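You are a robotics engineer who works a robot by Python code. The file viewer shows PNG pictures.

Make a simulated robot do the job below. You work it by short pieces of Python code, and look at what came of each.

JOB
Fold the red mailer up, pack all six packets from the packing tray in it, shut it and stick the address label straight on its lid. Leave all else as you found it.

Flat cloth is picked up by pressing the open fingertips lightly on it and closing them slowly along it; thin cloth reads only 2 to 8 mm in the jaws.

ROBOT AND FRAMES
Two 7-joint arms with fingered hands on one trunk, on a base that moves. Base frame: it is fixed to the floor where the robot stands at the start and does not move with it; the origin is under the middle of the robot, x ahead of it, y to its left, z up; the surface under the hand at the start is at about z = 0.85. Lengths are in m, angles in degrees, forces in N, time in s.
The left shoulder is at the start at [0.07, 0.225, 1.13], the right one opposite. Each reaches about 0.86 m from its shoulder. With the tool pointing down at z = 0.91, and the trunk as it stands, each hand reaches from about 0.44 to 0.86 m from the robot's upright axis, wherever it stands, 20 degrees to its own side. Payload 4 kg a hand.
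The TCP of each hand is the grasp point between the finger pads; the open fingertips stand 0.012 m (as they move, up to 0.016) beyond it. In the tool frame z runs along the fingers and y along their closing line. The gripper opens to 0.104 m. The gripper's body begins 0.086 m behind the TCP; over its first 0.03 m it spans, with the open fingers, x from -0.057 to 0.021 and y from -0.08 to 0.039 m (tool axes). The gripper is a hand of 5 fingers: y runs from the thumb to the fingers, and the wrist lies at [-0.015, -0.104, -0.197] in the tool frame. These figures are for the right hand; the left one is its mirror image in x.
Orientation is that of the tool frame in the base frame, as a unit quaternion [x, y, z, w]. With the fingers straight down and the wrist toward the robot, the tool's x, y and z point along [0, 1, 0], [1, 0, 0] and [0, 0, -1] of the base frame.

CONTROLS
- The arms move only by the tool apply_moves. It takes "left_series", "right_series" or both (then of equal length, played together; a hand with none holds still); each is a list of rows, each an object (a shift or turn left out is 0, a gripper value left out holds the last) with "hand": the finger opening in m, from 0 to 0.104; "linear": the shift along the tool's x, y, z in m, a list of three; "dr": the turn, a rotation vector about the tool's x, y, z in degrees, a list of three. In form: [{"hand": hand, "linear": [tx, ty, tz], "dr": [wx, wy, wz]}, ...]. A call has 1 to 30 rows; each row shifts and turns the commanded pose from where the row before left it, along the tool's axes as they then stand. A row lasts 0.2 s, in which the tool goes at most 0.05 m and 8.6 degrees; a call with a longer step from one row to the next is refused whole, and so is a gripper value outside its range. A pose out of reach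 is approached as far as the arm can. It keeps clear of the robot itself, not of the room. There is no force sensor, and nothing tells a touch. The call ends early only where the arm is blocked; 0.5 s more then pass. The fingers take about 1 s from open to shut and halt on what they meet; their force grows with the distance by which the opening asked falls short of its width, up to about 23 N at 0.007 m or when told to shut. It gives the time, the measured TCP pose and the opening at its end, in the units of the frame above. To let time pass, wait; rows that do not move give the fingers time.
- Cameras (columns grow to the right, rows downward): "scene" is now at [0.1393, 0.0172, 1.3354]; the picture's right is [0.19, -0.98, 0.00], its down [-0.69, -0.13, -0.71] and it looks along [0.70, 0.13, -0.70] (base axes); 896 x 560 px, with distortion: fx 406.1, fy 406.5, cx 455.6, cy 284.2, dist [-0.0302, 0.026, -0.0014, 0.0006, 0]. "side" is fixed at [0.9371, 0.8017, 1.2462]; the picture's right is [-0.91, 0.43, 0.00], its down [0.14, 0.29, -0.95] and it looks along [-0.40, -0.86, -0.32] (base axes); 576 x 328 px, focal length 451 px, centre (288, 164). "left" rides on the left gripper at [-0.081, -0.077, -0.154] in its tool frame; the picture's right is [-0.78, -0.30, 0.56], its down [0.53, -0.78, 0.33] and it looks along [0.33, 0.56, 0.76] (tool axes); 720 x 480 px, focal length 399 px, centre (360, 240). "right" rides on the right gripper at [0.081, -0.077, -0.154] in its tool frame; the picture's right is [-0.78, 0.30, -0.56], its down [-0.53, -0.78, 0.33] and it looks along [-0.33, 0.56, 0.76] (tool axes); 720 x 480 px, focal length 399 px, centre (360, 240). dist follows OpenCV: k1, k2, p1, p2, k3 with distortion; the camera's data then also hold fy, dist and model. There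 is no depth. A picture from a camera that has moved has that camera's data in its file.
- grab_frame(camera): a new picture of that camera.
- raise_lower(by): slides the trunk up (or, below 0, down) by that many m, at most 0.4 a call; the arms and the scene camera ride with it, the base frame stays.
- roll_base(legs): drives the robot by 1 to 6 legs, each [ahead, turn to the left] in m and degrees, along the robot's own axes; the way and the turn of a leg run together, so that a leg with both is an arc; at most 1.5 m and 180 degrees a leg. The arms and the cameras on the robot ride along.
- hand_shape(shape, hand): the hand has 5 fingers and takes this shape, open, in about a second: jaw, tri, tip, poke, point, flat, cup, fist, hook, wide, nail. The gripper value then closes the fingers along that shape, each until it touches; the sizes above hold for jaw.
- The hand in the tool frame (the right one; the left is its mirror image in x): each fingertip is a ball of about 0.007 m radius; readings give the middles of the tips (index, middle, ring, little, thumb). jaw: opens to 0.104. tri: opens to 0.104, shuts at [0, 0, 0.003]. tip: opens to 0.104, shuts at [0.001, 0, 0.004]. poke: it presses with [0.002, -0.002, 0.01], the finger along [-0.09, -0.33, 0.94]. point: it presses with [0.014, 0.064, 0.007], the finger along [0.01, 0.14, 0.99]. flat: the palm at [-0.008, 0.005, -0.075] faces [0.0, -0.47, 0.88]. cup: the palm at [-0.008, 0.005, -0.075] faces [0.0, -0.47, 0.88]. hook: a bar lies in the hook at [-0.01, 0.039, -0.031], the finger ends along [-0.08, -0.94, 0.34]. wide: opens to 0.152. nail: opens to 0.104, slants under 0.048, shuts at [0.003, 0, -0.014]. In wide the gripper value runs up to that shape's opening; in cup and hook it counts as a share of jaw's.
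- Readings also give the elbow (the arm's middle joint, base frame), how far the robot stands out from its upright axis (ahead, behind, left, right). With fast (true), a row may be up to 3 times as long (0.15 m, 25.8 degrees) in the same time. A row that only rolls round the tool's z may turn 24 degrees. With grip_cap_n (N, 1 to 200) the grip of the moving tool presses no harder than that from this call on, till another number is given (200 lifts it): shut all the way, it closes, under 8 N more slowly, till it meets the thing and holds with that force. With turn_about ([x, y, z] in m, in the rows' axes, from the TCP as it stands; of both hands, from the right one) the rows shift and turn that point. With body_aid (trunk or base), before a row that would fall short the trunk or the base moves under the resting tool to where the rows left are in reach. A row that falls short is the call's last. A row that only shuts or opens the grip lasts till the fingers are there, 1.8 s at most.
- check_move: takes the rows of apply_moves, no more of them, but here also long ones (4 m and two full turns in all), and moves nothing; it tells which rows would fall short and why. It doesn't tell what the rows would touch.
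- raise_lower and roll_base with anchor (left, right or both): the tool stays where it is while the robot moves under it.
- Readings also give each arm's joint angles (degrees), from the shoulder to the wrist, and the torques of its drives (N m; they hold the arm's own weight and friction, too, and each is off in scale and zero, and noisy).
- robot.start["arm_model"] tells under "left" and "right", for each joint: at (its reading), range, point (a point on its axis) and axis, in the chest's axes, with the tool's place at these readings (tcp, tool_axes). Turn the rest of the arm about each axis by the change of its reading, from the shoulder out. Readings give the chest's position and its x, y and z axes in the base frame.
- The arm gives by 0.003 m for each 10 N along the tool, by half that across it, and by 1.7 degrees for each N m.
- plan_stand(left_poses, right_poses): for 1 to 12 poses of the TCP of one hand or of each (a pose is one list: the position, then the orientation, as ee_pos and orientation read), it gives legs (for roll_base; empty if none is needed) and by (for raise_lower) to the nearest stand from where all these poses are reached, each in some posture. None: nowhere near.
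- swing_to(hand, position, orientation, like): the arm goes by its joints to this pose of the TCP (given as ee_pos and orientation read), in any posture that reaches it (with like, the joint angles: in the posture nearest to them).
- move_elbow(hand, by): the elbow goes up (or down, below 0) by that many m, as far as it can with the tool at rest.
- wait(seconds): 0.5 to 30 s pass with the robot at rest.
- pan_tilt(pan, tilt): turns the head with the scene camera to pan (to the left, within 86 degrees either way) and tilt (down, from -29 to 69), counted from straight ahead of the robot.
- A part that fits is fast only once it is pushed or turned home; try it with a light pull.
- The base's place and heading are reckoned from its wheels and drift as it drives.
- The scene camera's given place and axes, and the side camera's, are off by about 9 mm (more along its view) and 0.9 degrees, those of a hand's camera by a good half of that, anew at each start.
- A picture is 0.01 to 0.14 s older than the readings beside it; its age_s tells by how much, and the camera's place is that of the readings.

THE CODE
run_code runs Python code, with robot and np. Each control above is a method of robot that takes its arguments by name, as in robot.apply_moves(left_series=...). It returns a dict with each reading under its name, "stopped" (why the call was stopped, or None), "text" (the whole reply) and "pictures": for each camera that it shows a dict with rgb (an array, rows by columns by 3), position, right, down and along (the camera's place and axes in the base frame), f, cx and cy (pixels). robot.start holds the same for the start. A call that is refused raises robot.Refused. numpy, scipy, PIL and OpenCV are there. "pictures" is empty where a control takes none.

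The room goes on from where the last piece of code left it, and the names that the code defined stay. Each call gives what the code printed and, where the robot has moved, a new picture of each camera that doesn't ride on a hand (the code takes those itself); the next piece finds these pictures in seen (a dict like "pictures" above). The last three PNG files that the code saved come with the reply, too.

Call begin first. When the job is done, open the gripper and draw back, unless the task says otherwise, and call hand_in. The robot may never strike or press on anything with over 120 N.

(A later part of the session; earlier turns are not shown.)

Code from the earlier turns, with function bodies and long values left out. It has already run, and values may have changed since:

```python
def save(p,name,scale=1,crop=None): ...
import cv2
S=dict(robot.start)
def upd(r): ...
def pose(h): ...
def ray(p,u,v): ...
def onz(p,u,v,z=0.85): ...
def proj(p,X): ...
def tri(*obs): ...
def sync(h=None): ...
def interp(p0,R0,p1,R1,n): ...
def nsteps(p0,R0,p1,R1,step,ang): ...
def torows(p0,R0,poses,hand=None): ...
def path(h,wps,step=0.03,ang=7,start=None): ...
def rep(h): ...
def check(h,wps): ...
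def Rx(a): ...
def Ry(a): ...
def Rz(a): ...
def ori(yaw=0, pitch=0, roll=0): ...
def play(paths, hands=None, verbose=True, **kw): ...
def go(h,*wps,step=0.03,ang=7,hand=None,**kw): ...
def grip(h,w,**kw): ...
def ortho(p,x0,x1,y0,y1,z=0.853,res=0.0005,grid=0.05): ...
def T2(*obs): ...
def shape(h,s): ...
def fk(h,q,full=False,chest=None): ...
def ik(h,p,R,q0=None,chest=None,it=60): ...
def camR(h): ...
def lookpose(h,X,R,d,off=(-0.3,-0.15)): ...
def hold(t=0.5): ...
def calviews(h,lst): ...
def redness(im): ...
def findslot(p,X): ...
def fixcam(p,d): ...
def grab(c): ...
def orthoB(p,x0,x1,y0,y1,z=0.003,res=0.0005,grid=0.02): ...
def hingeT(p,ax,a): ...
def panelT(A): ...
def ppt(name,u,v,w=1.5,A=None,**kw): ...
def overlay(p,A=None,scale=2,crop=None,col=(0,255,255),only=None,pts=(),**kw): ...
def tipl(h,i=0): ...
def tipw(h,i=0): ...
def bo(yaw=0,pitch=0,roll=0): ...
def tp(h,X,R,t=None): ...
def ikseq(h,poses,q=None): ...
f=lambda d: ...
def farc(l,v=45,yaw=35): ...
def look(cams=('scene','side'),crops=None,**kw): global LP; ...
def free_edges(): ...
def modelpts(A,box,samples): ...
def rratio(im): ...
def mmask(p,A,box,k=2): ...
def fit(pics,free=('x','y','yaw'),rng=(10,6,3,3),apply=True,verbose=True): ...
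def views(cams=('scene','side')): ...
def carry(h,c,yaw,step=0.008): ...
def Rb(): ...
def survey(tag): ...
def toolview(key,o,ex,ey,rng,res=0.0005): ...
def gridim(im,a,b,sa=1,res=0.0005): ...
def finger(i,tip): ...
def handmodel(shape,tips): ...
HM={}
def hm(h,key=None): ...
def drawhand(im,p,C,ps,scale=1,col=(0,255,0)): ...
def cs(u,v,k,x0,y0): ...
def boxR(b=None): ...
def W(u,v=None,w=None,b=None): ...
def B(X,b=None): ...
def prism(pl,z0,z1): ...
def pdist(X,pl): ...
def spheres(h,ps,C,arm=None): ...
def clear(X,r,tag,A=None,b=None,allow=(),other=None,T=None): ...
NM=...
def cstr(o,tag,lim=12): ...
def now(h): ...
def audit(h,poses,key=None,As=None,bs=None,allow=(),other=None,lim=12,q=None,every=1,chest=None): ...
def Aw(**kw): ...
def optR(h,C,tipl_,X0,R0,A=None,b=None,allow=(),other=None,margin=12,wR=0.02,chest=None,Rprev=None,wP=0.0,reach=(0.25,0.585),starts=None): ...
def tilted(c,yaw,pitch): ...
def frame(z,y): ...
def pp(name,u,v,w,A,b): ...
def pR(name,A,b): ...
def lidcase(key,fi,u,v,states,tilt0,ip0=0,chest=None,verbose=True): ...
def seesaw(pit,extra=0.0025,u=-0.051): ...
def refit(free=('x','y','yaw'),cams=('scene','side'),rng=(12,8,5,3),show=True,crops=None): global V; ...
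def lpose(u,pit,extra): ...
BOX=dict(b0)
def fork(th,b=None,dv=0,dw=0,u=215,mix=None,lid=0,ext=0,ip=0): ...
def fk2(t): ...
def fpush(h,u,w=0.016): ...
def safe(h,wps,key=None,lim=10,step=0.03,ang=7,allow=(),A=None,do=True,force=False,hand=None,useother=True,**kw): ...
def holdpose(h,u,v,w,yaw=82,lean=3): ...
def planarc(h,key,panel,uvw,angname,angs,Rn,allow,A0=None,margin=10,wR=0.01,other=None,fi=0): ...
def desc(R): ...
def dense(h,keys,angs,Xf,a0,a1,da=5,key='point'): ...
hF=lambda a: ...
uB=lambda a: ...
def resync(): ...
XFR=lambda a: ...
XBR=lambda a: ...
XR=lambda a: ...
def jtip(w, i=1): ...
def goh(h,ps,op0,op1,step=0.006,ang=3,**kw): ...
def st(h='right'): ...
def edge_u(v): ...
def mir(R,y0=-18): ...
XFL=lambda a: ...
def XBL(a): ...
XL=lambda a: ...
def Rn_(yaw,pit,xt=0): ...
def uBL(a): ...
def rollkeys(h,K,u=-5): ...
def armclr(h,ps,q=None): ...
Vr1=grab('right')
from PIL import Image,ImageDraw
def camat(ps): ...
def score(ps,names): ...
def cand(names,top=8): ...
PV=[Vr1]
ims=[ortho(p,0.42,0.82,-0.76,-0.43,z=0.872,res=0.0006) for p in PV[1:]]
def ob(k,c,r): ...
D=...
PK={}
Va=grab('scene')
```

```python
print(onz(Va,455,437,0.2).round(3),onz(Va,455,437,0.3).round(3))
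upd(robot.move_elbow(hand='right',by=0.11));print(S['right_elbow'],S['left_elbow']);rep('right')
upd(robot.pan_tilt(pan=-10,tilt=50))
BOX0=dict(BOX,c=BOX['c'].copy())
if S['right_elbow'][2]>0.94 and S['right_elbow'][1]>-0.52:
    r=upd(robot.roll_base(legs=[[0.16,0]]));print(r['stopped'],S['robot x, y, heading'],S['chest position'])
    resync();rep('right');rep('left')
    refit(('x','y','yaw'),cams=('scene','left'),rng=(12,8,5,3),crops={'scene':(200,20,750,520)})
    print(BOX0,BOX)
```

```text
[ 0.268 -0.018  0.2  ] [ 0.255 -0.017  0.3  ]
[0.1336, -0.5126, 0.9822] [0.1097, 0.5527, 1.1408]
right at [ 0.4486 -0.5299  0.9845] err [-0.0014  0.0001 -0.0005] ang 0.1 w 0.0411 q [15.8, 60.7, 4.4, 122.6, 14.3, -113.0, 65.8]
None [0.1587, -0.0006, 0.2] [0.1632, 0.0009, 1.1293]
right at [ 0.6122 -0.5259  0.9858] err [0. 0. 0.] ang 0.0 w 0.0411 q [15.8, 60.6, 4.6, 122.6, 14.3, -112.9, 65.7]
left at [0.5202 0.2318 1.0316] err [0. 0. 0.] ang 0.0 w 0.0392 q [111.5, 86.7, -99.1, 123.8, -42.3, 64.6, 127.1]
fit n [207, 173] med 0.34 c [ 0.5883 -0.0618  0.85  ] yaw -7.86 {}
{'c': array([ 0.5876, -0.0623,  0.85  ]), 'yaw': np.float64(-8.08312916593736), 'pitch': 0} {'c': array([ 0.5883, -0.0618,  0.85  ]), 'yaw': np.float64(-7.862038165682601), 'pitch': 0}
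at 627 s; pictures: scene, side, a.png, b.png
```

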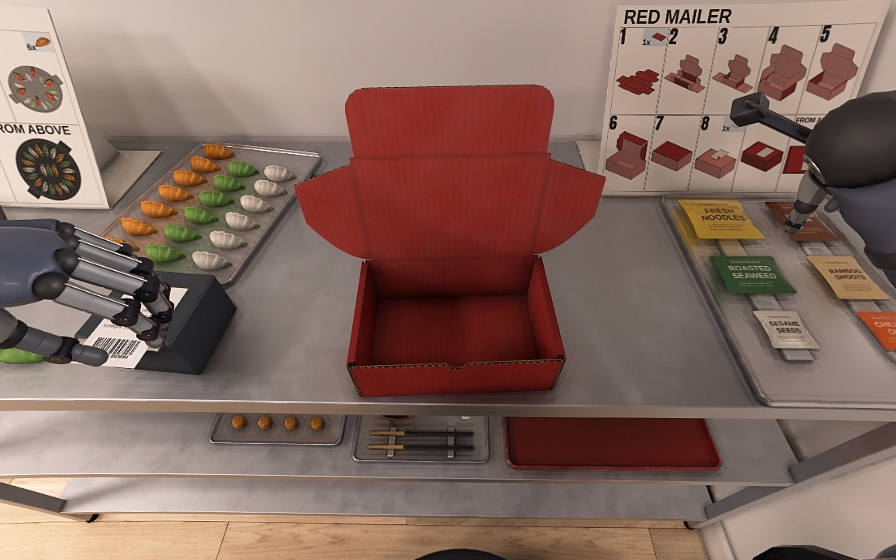

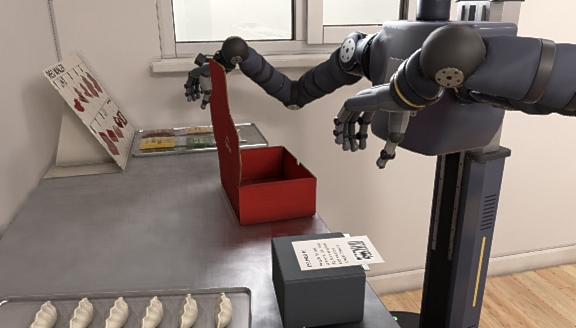

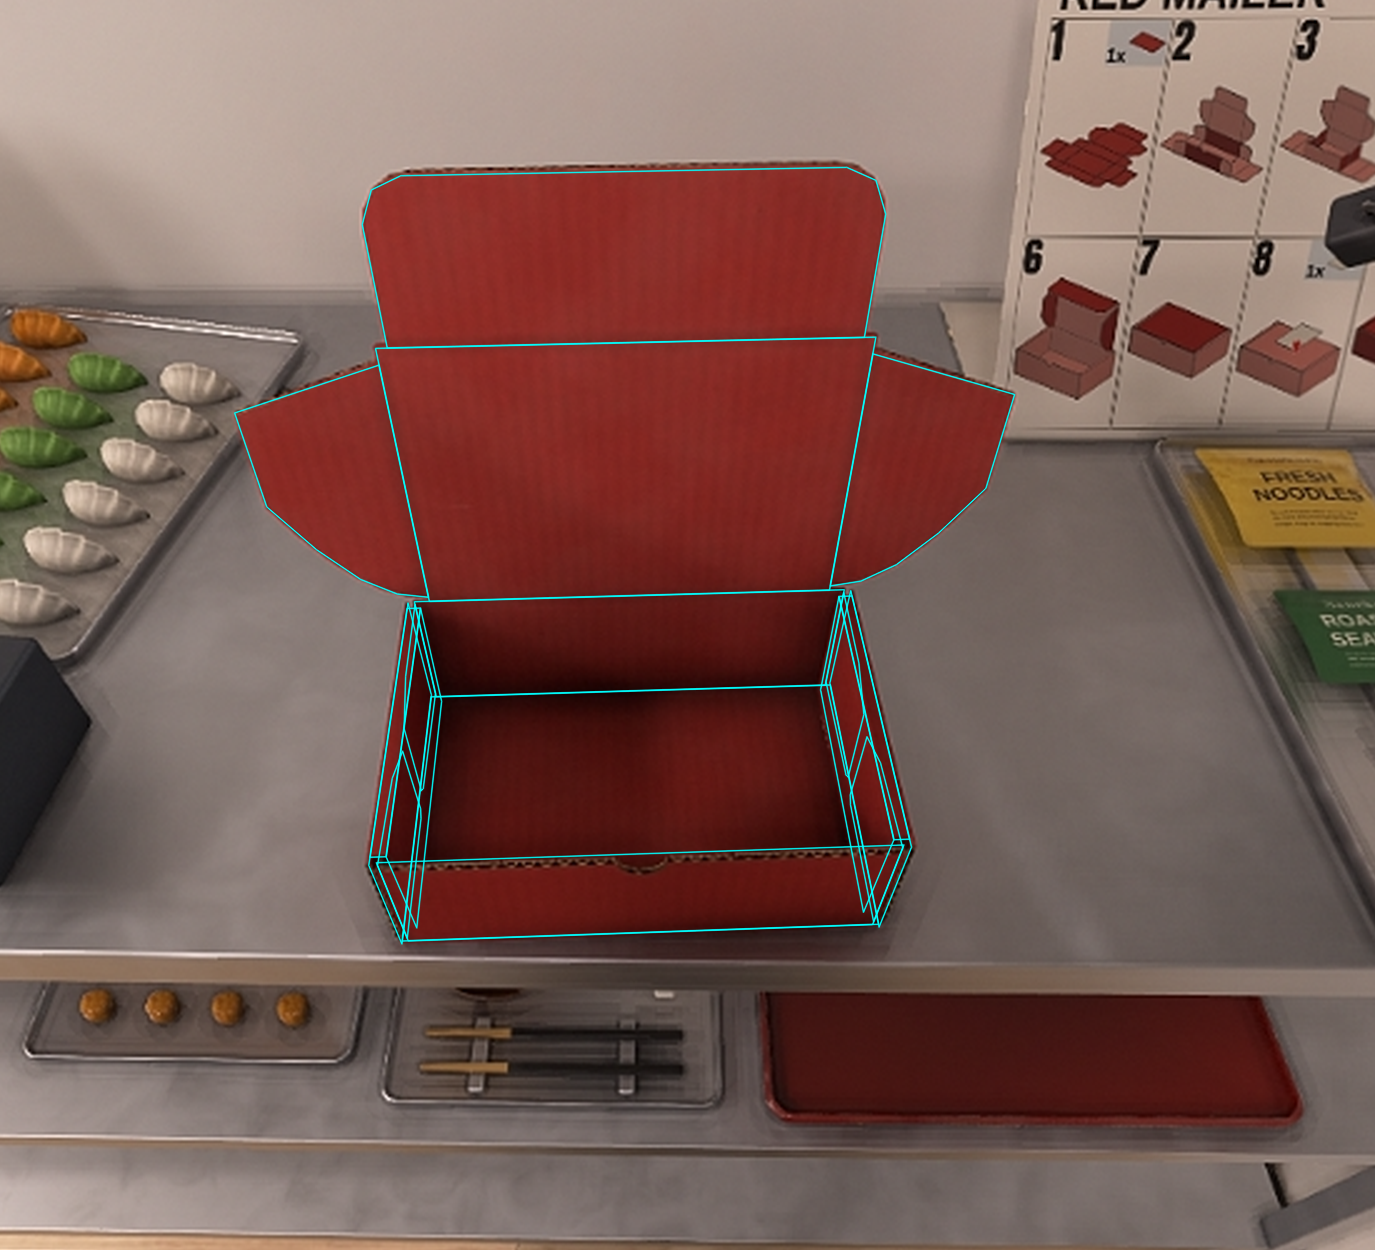

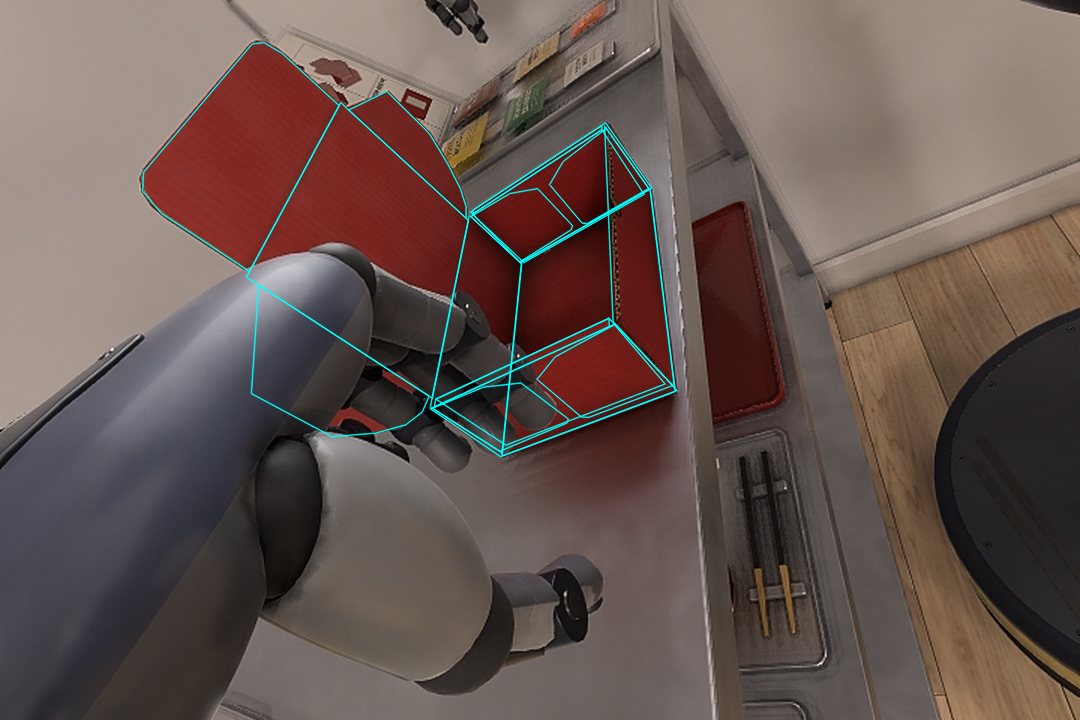

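```python
PC={'yel':dict(c=(0.7348,-0.5468),z=0.869,yaw=-10.5,w=0.100,l=0.100,t=0.020),
'grn':dict(c=(0.6140,-0.5233),z=0.865,yaw=-10.5,w=0.093,l=0.073,t=0.009),
'wht':dict(c=(0.5165,-0.5055),z=0.863,yaw=-9.8,w=0.056,l=0.060,t=0.006),
'brn':dict(c=(0.7075,-0.6813),z=0.867,yaw=-11.2,w=0.066,l=0.100,t=0.012),
'tan':dict(c=(0.5827,-0.6538),z=0.868,yaw=-10.0,w=0.062,l=0.084,t=0.013),
'org':dict(c=(0.4915,-0.6380),z=0.864,yaw=-9.3,w=0.044,l=0.060,t=0.008)}
def gpose(n,z,lean=6,dy=0,dx=0.002,pit=0):
    k=PC[n];Rr=Rz(k['yaw'])
    return (np.r_[k['c'],z]+Rr@np.array([dx,dy,0]),Rr@Ry(-lean)@ori(-90,pit))
print(gpose('yel',0.9)[1].round(2))
for n in PC:
    q=audit('right',[gpose(n,0.95),gpose(n,0.866)],('jaw',min(0.104,PC[n]['w']+0.012)),allow=[('tray',[0,1,2,3,4,10,11,12,13,14]),('table',[0,1,2,3,4,10,11,12,13,14])],lim=40)
    print(n,check('right',[gpose(n,0.97),gpose(n,0.866)])[:200].split('\n')[0])
```

```text
[[ 0.98 -0.18  0.1 ]
 [-0.18 -0.98 -0.02]
 [ 0.1   0.   -0.99]]
0 [ 0.737 -0.547  0.95 ]  [  64   53  -43   75   27 -114   99] 
1 [ 0.737 -0.547  0.866]  [  55   52  -44   74   27 -105  105] 
yel every row is in reach
0 [ 0.616 -0.524  0.95 ]  [  69   78  -64  107   53 -114  121] 
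1 [ 0.616 -0.524  0.866]  [  61   77  -69  106   49 -104  128] 
grn every row is in reach
0 [ 0.518 -0.506  0.95 ]  [  14  103  -19  128   67 -101  135] 
1 [ 0.518 -0.506  0.866]  [  7  95 -25 126  55 -97 140] sill/arm:28
wht every row is in reach
0 [ 0.709 -0.682  0.95 ]  [  56   49  -11   58    3 -102   73] sill/midP:-8
1 [ 0.709 -0.682  0.866]  [ 47  47  -9  57   4 -94  78] 
brn every row is in reach
0 [ 0.585 -0.654  0.95 ]  [  17   63   12   95   21 -114   81] sill/midP:-6
1 [ 0.585 -0.654  0.866]  [   8   57   14   93   17 -105   85] 
tan every row is in reach
0 [ 0.493 -0.638  0.95 ]  [ -25   65   47  112   34 -114   87] sill/midP:-7
1 [ 0.493 -0.638  0.866]  [ -28   59   39  111   28 -104   92] 
org every row is in reach
at 627 s; pictures: scene, side
```

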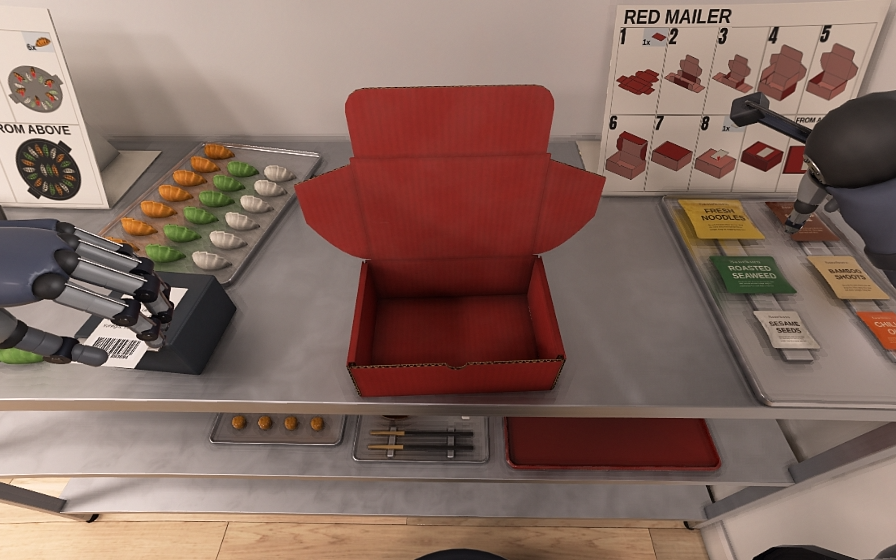

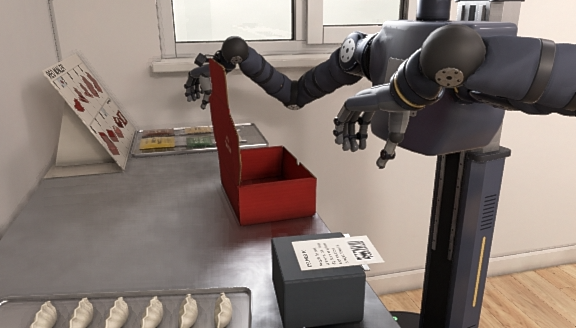

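```python
shape('right','wide');grip('right',0.118);sync('right')
print(S['right_fingertips'])
FING=[0,1,2,3,4,10,11,12,13,14]
safe('right',[gpose('yel',0.94,pit=8,dy=-0.003),gpose('yel',0.90,dy=-0.003)],('jaw',0.104),lim=15,allow=[('tray',FING)])
print(S['right_elbow'],[tipw('right',i).round(4) for i in range(5)])
def pkshow(n,p,name,scale=2,crop=None):
    k=PC[n];Rr=Rz(k['yaw']);im=np.ascontiguousarray(p['rgb']).copy();im=cv2.resize(im,None,fx=scale,fy=scale,interpolation=cv2.INTER_CUBIC)
    X=np.array([np.r_[k['c'],k['z']]+Rr@np.array([a*k['l']/2,b*k['w']/2,0]) for a,b in((1,1),(1,-1),(-1,-1),(-1,1))])
    uv=(proj(p,X)+0.5)*scale;cv2.polylines(im,[uv.round().astype(np.int32)],True,(0,255,255),1)
    if crop: im=im[int(crop[1]*scale):int(crop[3]*scale),int(crop[0]*scale):int(crop[2]*scale)]
    Image.fromarray(im).save(name)
pkshow('yel',grab('right'),'a.png',1.6);pkshow('yel',grab('scene'),'b.png',4,(620,120,896,320))
```

```text
right w 0.1188
[[0.0068, 0.0663, -0.0011], [-0.0111, 0.0661, 0.0002], [-0.0266, 0.0675, -0.004], [-0.0418, 0.0603, -0.022], [-0.0002, -0.0663, -0.0019]]
right clear:  
right at [ 0.7366 -0.5499  0.8988] err [ 0.0004  0.0002 -0.0012] ang 0.3 w 0.1183 q [56.3, 51.6, -39.4, 73.8, 24.3, -109.6, 100.3]
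[0.4215, -0.473, 1.0227] [array([ 0.731 , -0.6163,  0.9006]), array([ 0.7136, -0.6129,  0.8975]), array([ 0.6978, -0.6113,  0.9002]), array([ 0.68  , -0.6049,  0.9179]), array([ 0.7493, -0.4851,  0.9009])]
at 632 s; pictures: scene, side, a.png, b.png
```

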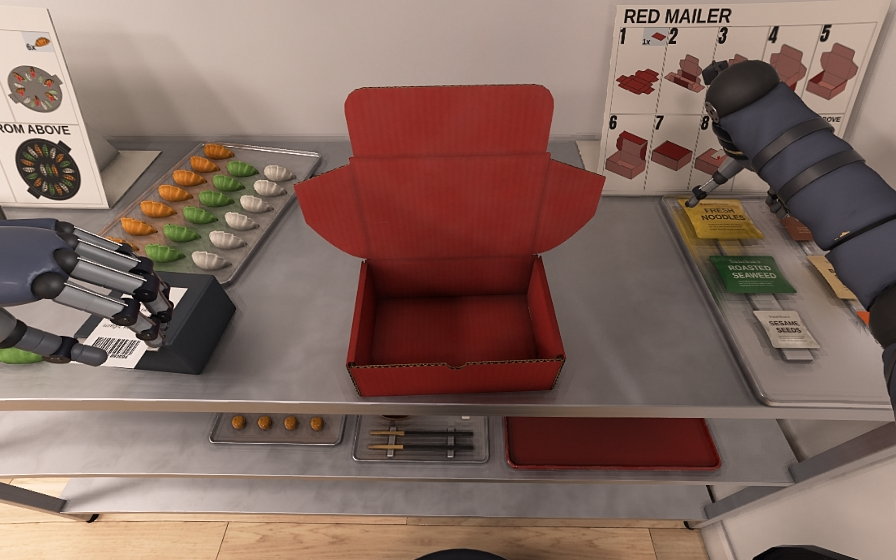

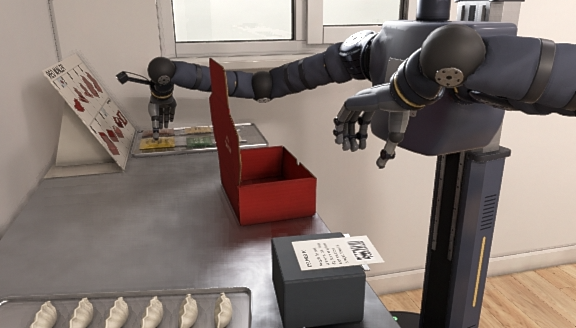

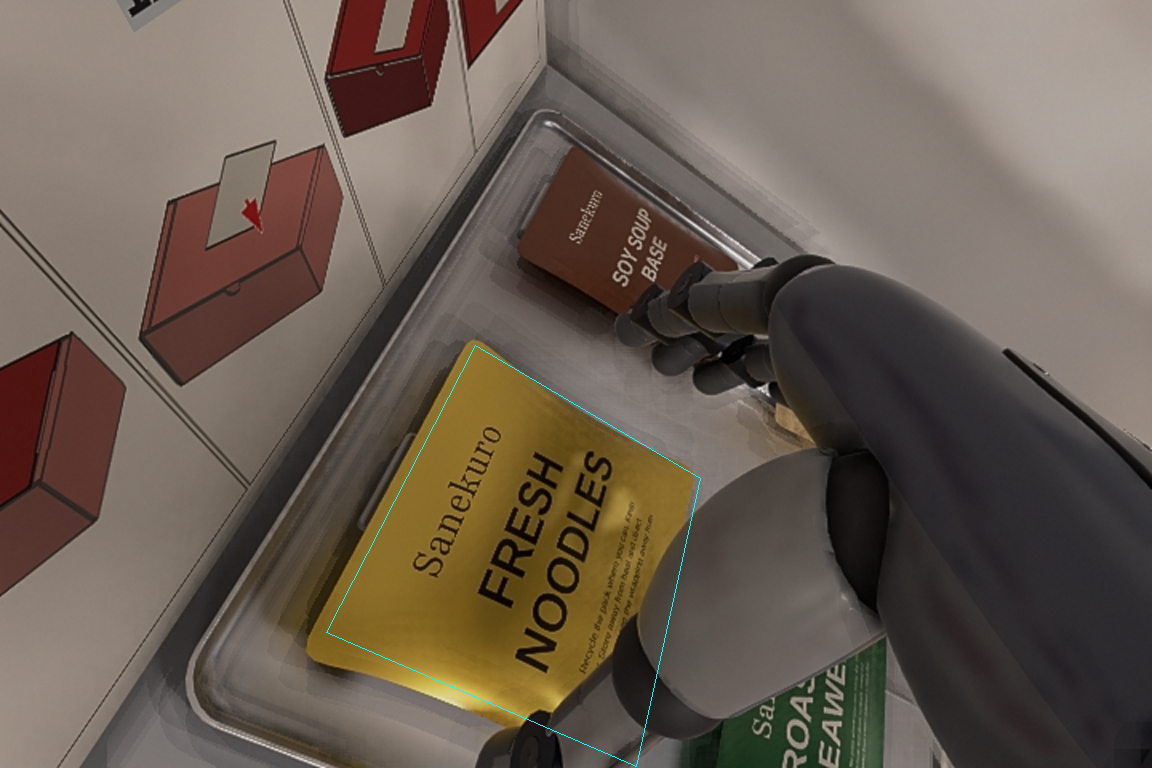

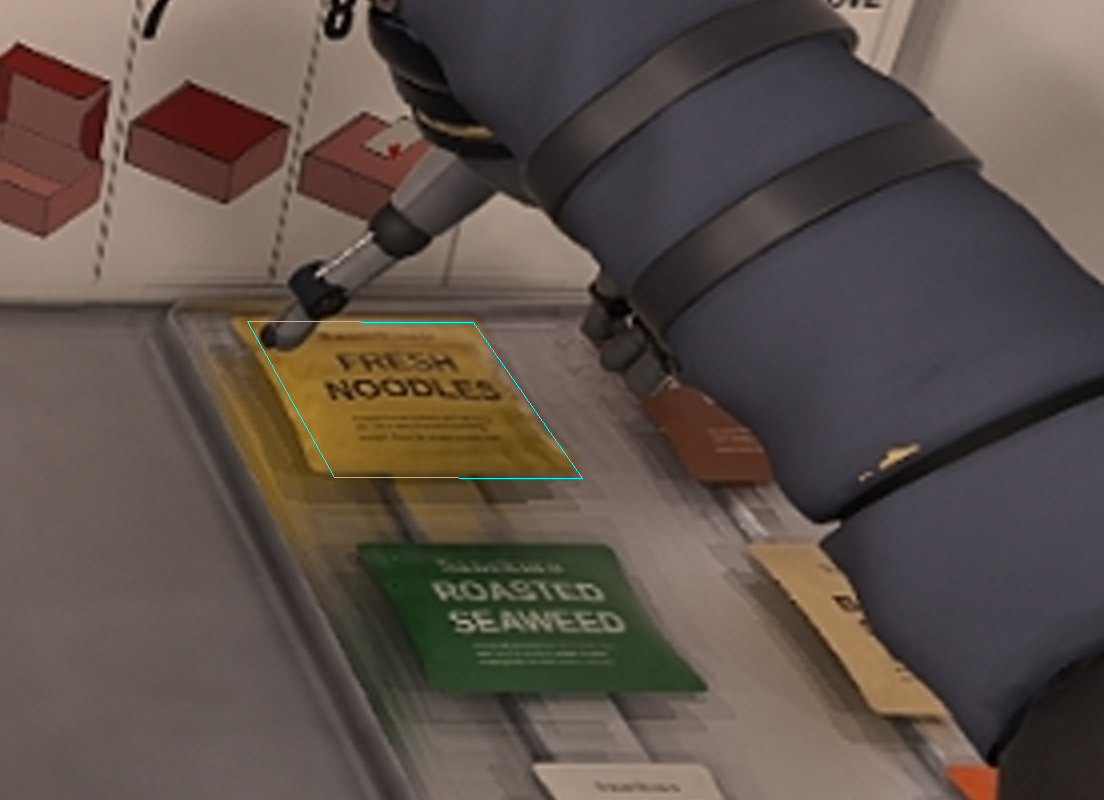

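```python
Vh=grab('right')
ims=[ortho(p,0.66,0.82,-0.56,-0.44,z=z,res=0.00025,grid=0.02) for p,z in ((Vh,0.868),(PV[2],0.868),(PV[3],0.868))]
Image.fromarray(np.hstack(ims)).save('a.png')
save(PV[2],'b.png',4,(0,0,240,260))
```

```text
at 632 s; pictures: a.png, b.png
```

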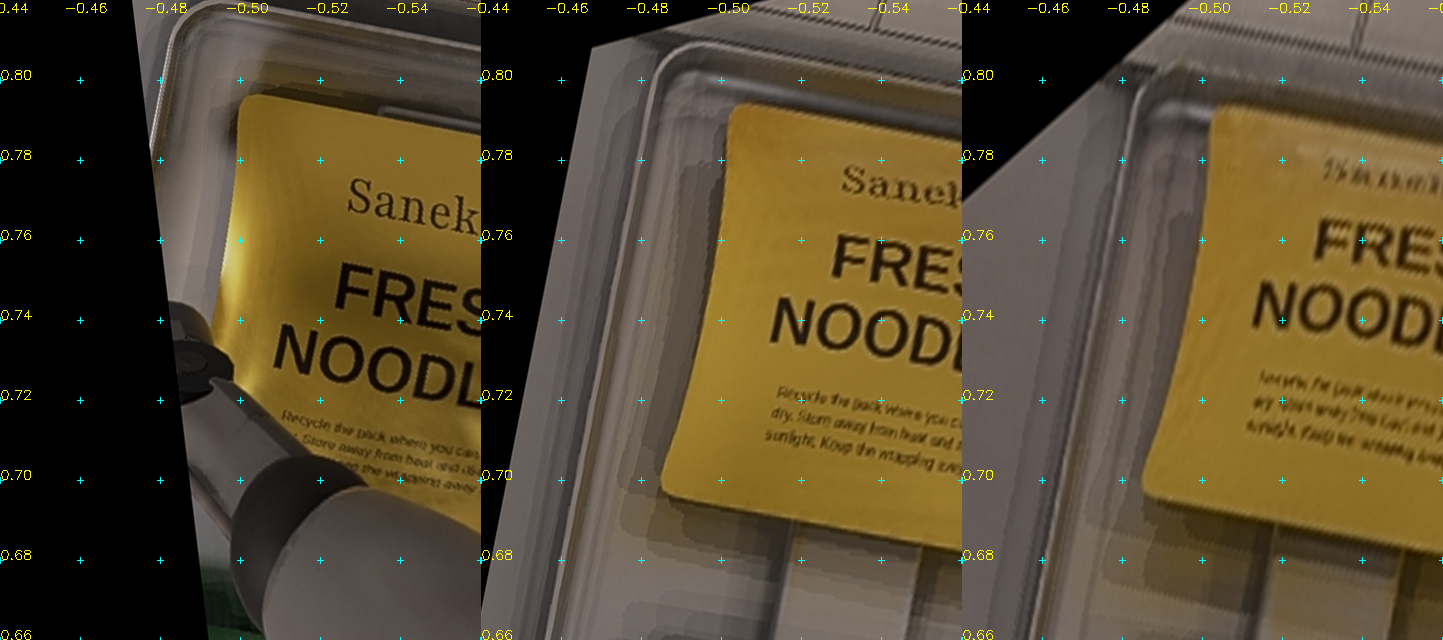

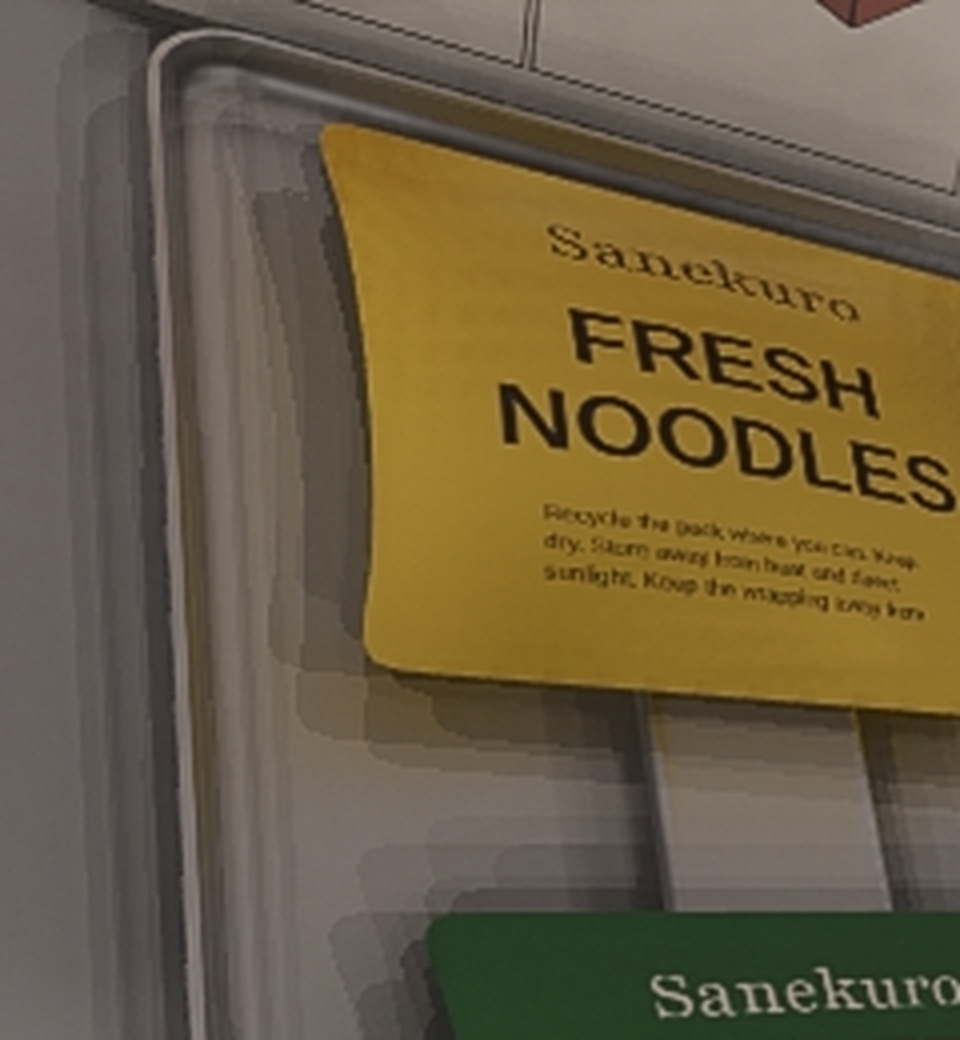

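```python
for n in PC: PC[n]['c']=(PC[n]['c'][0]+0.0005,PC[n]['c'][1]+0.0025)
sync('right')
go('right',gpose('yel',0.885,dy=-0.002),step=0.01);go('right',gpose('yel',0.866,dy=-0.002),step=0.005)
print([tipw('right',i).round(4) for i in (0,1,2,4)])
Va=grab('right')
grip('right',0.0,grip_cap_n=6);hold(0.5);rep('right')
print([tipw('right',i).round(4) for i in (0,1,2,4)])
pkshow('yel',Va,'a.png',1.3);pkshow('yel',grab('right'),'b.png',1.3);save(grab('side'),'c.png',6,(110,70,230,170))
```

```text
right at [ 0.7359 -0.5473  0.8868] err [-0.001  -0.0007  0.0018] ang 0.4 w 0.1183 q [54.6, 51.3, -39.2, 74.1, 23.9, -108.3, 101.8]
right at [ 0.7385 -0.5478  0.8663] err [ 0.0016 -0.0012  0.0003] ang 0.4 w 0.1183 q [52.6, 50.8, -39.1, 73.3, 23.5, -106.2, 102.9]
[array([ 0.733 , -0.6142,  0.8683]), array([ 0.7157, -0.6108,  0.865 ]), array([ 0.6998, -0.6093,  0.8675]), array([ 0.751 , -0.483 ,  0.8683])]
right w 0.1089
right at [ 0.7373 -0.5468  0.8657] err [ 0.0004 -0.0002 -0.0003] ang 0.4 w 0.1076 q [52.8, 50.7, -39.2, 73.1, 23.4, -106.2, 102.8]
[array([ 0.7333, -0.6041,  0.8637]), array([ 0.7175, -0.5964,  0.8605]), array([ 0.7018, -0.5945,  0.8622]), array([ 0.749, -0.485,  0.867])]
at 635 s; pictures: scene, side, a.png, b.png, c.png
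```

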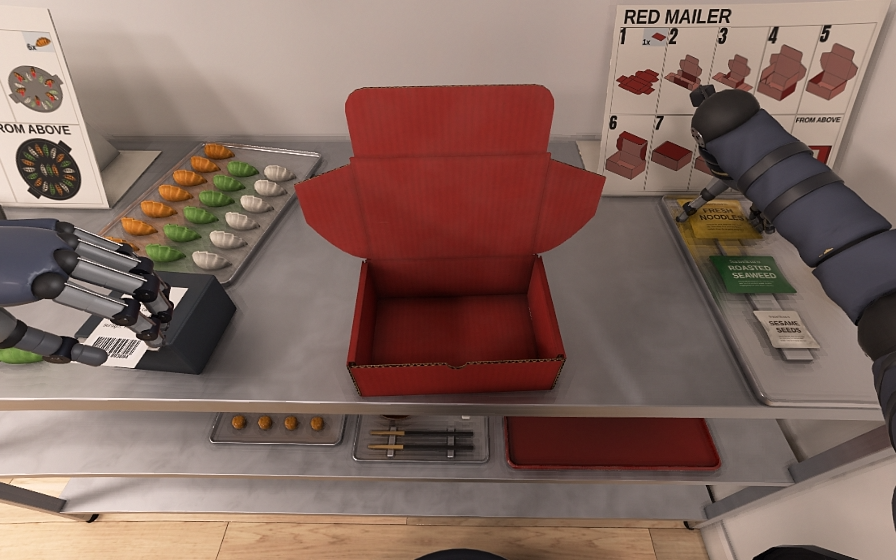

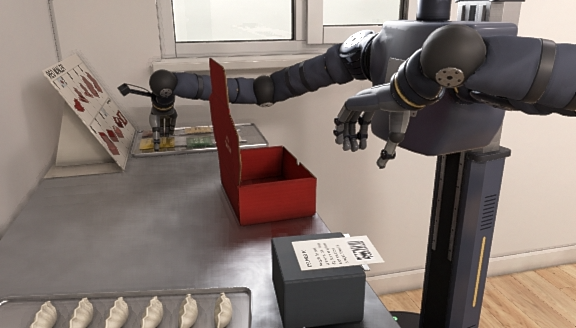

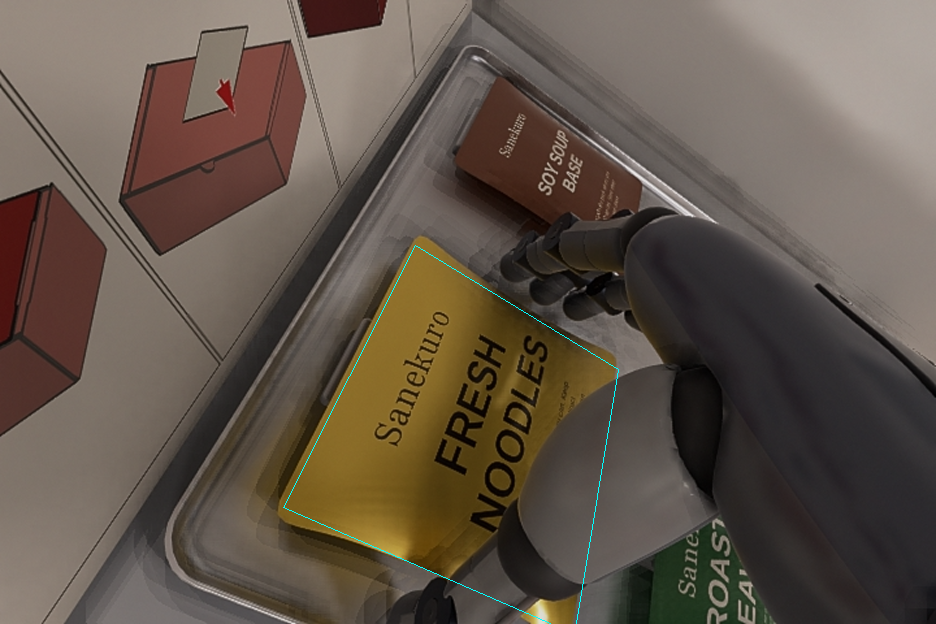

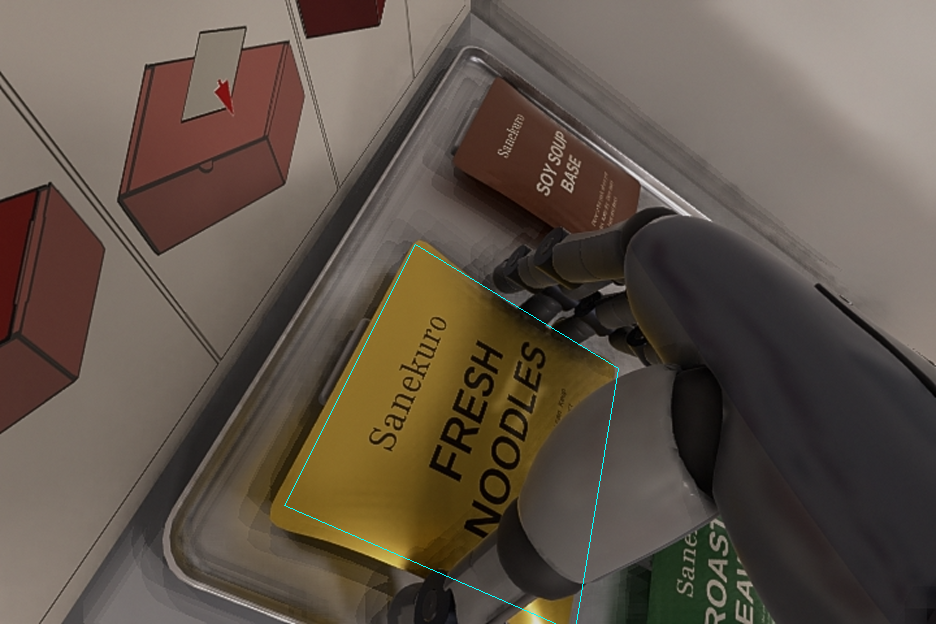

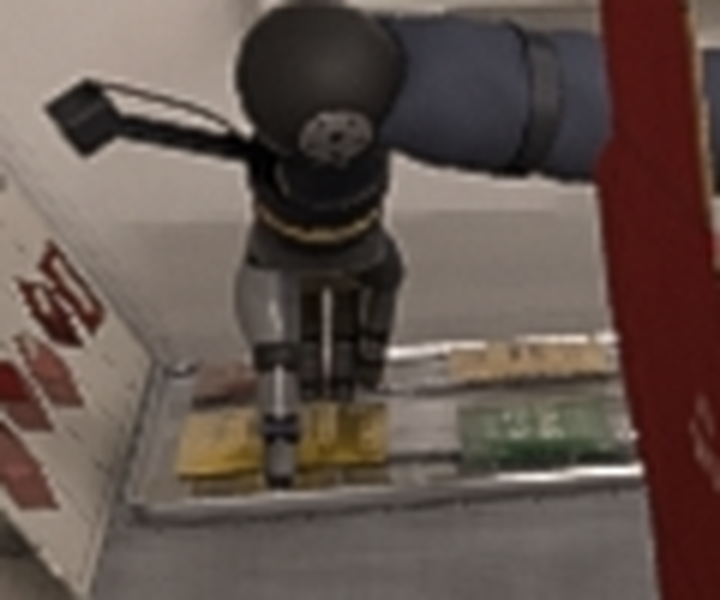

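```python
go('right',gpose('yel',0.876,dy=-0.002),step=0.003);go('right',gpose('yel',0.905,dy=-0.002),step=0.007)
hold(0.5);rep('right')
print(S['right_fingertips'])
save(grab('right'),'b.png',1.3);save(grab('side'),'c.png',6,(110,60,230,170))
```

```text
right at [ 0.7379 -0.5472  0.8763] err [ 0.001  -0.0006  0.0003] ang 0.4 w 0.1035 q [53.5, 50.9, -38.9, 73.6, 23.5, -107.2, 102.1]
right at [ 0.7372 -0.5481  0.906 ] err [ 0.0003 -0.0015  0.001 ] ang 0.4 w 0.1046 q [56.3, 51.3, -38.3, 74.5, 23.4, -110.3, 100.1]
right at [ 0.7372 -0.5482  0.9058] err [ 0.0003 -0.0016  0.0008] ang 0.4 w 0.1046 q [56.3, 51.3, -38.3, 74.5, 23.4, -110.3, 100.1]
[[0.0057, 0.0563, 0.0023], [-0.011, 0.0524, 0.0042], [-0.0268, 0.0526, 0.0013], [-0.0435, 0.0537, -0.0174], [0.0019, -0.0609, -0.001]]
at 638 s; pictures: scene, side, b.png, c.png
```

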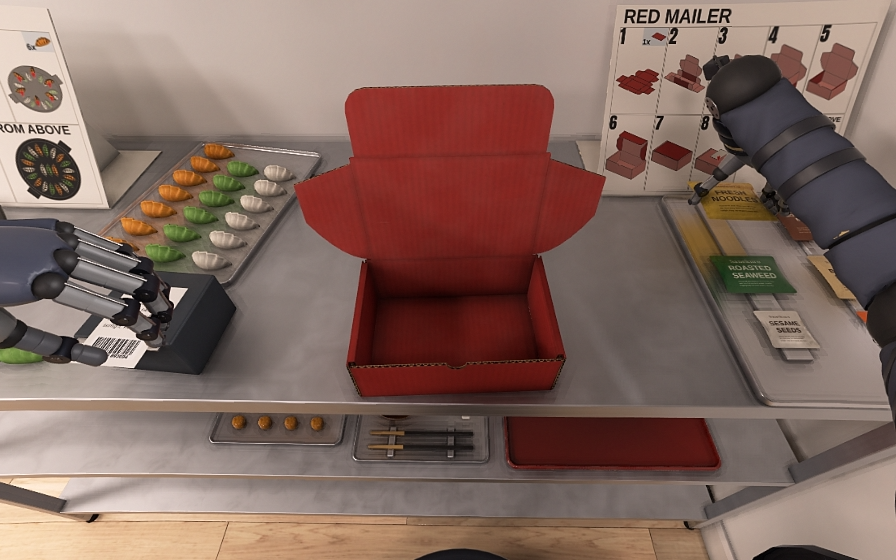

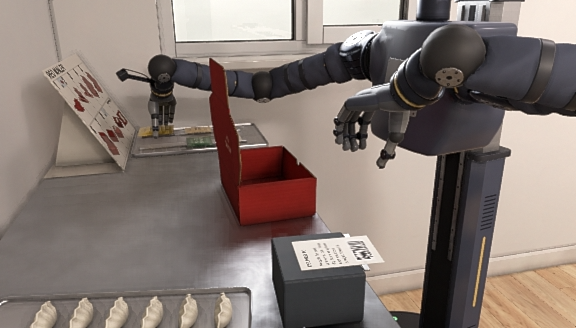

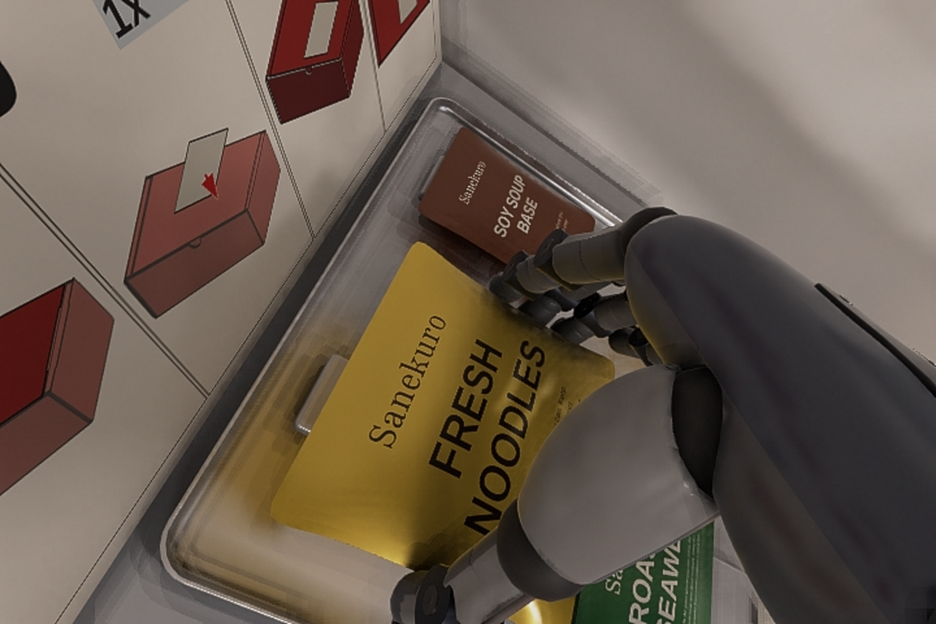

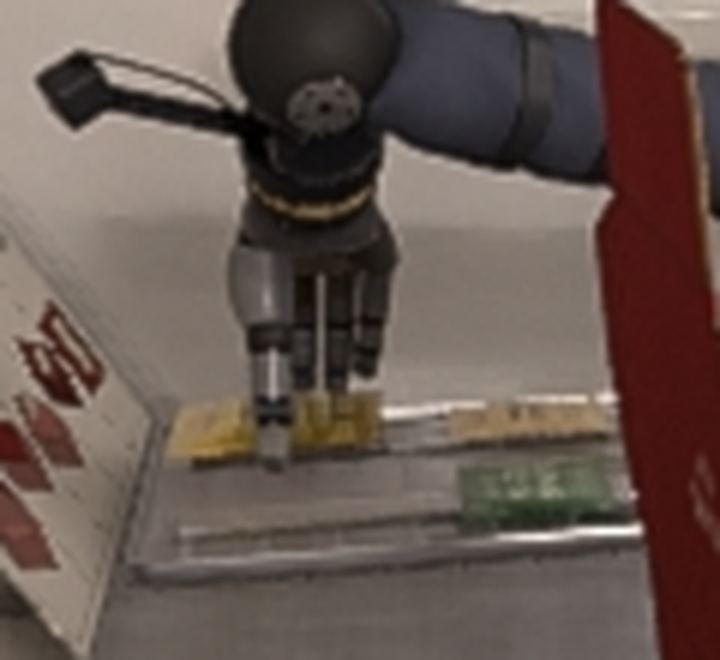

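```python
NM[25]='pkt'
def withpk(n,op=None):
    k=PC[n];C=hm('right',('jaw',min(0.104,op or k['w'])))
    Rg=gpose(n,0.866)[1];Rr=Rz(k['yaw']);P=[]
    for a in np.linspace(-1,1,9):
        for b in np.linspace(-1,1,9):
            if abs(a)==1 or abs(b)==1 or (a==0 and b==0):
                X=Rr@np.array([a*k['l']/2-0.002,b*(k['w']/2+0.003),k['z']-0.865]);P.append(np.r_[Rg.T@X,0.003 if (a or b) else k['t']/2,25])
    HM[('pk',n)]=np.vstack([C,P]);return ('pk',n)
def lo(yaw,lean=6,pit=0): return Rz(yaw+90)@Ry(-lean)@ori(-90,pit)
def inbox(u,v,w,yaw=90,lean=0,pit=0): return (W(u/1000,v/1000,w/1000),lo(yaw+BOX['yaw'],lean,pit))
key=withpk('yel')
way=[(np.array([0.69,-0.49,0.925]),lo(-75,6,3)),(np.array([0.62,-0.40,0.96]),lo(-20,6,3)),(np.array([0.55,-0.27,0.98]),lo(35,4,2)),inbox(-10,-50,125,80,1),inbox(2,-20,110,90,0)]
safe('right',way,key,lim=10,step=0.02,ang=5,allow=[('tray',FING+[25])])
print(S['right_elbow'])
audit('right',[inbox(3,-20,w) for w in (80,50,20)],key,lim=20)
save(grab('right'),'b.png',1.3)
```

```text
right clear: WR/lit:13@0.69 lid/pkt:17@0.79 
right at [ 0.5872 -0.0821  0.9589] err [-0.0004 -0.0002 -0.0011] ang 0.2 w 0.103 q [57.1, 40.2, -44.6, 119.4, 86.7, -84.9, -14.0]
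[0.4599, -0.4224, 1.003]
0 [ 0.589 -0.082  0.93 ]  [ 53  41 -46 119  84 -82 -16] 
1 [ 0.589 -0.082  0.9  ]  [ 50  41 -47 119  81 -79 -19] 
2 [ 0.589 -0.082  0.87 ]  [ 46  42 -49 118  78 -76 -21] base/mid:6 table/mid:9 Bk/pkt:19
at 647 s; pictures: scene, side, b.png
```

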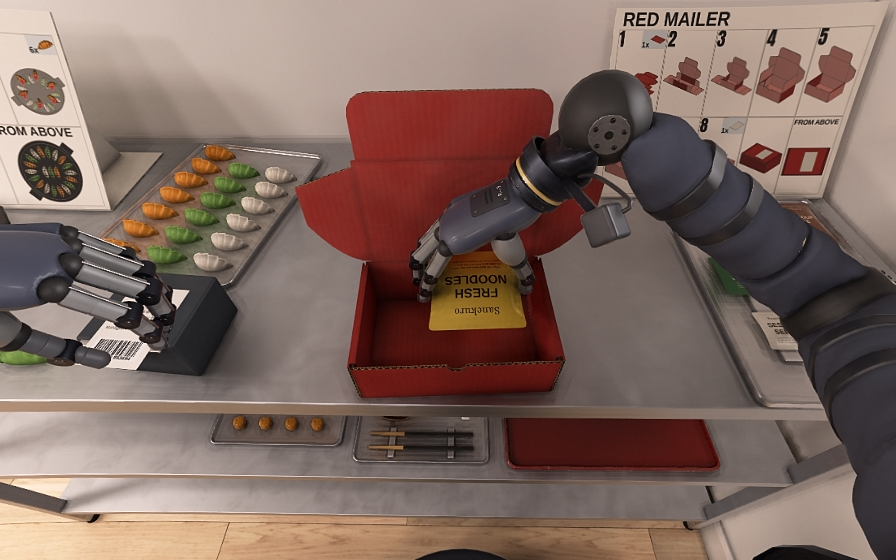

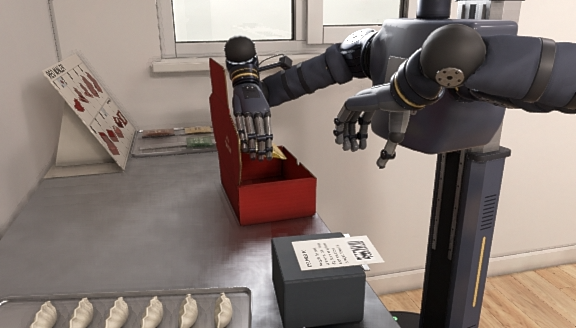

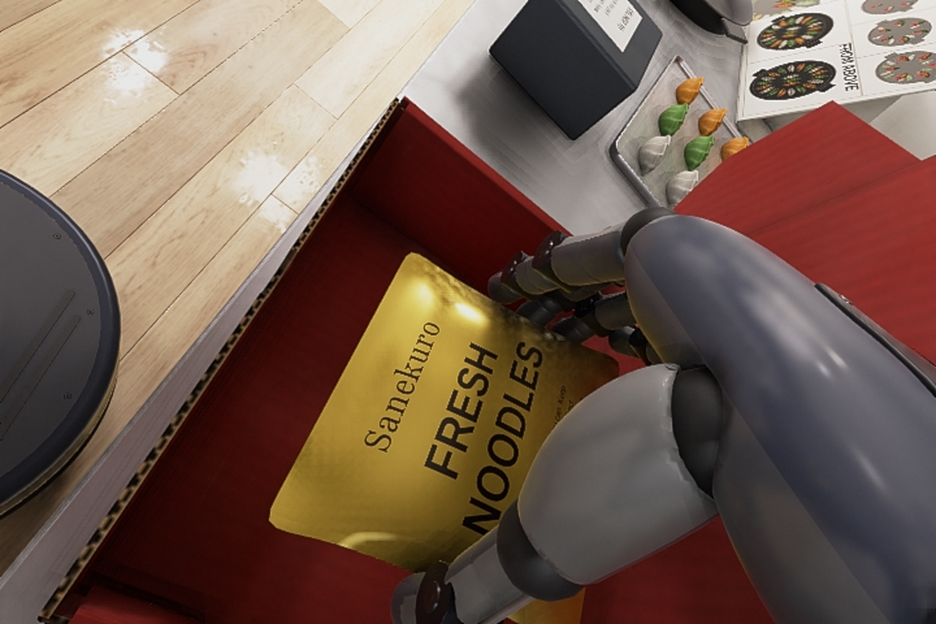

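```python
sync('right')
go('right',inbox(3,-27,60),inbox(4,-28,22),step=0.012);st()
go('right',inbox(4,-28,18),step=0.004)
grip('right',0.118);st()
go('right',inbox(4,-28,60),step=0.012);go('right',inbox(-5,-28,115),step=0.02)
save(grab('scene'),'a.png',3,(320,220,600,420));save(grab('right'),'b.png',1.3)
```

```text
right at [ 0.5906 -0.0908  0.8719] err [ 0.0022 -0.0007 -0.0001] ang 0.2 w 0.103 q [46.1, 43.1, -48.0, 118.1, 79.4, -76.4, -22.1]
TCP [  6.2 -28.4  21.9] err [ 2.2 -0.4 -0.1] w 0.1030 [[0.5, 27.9, 19.5], [17.2, 24.0, 17.6], [6.8, -90.0, 21.6]]
right at [ 0.5885 -0.0895  0.8693] err [0.0001 0.0006 0.0013] ang 0.2 w 0.1031 q [45.6, 43.1, -48.2, 118.1, 79.1, -75.9, -22.3]
right w 0.1176
TCP [  3.8 -27.4  19.5] err [-0.2  0.6  1.5] w 0.1176 [[-2.7, 39.0, 21.1], [16.0, 38.8, 19.0], [4.4, -93.1, 21.5]]
right at [ 0.5886 -0.0909  0.9104] err [ 0.0002 -0.0008  0.0004] ang 0.3 w 0.1171 q [50.4, 42.6, -46.1, 119.2, 82.8, -80.1, -19.0]
right at [ 0.5803 -0.0882  0.9654] err [0.0008 0.0007 0.0004] ang 0.3 w 0.1171 q [57.0, 41.5, -43.5, 121.1, 87.9, -85.3, -13.3]
at 654 s; pictures: scene, side, a.png, b.png
```

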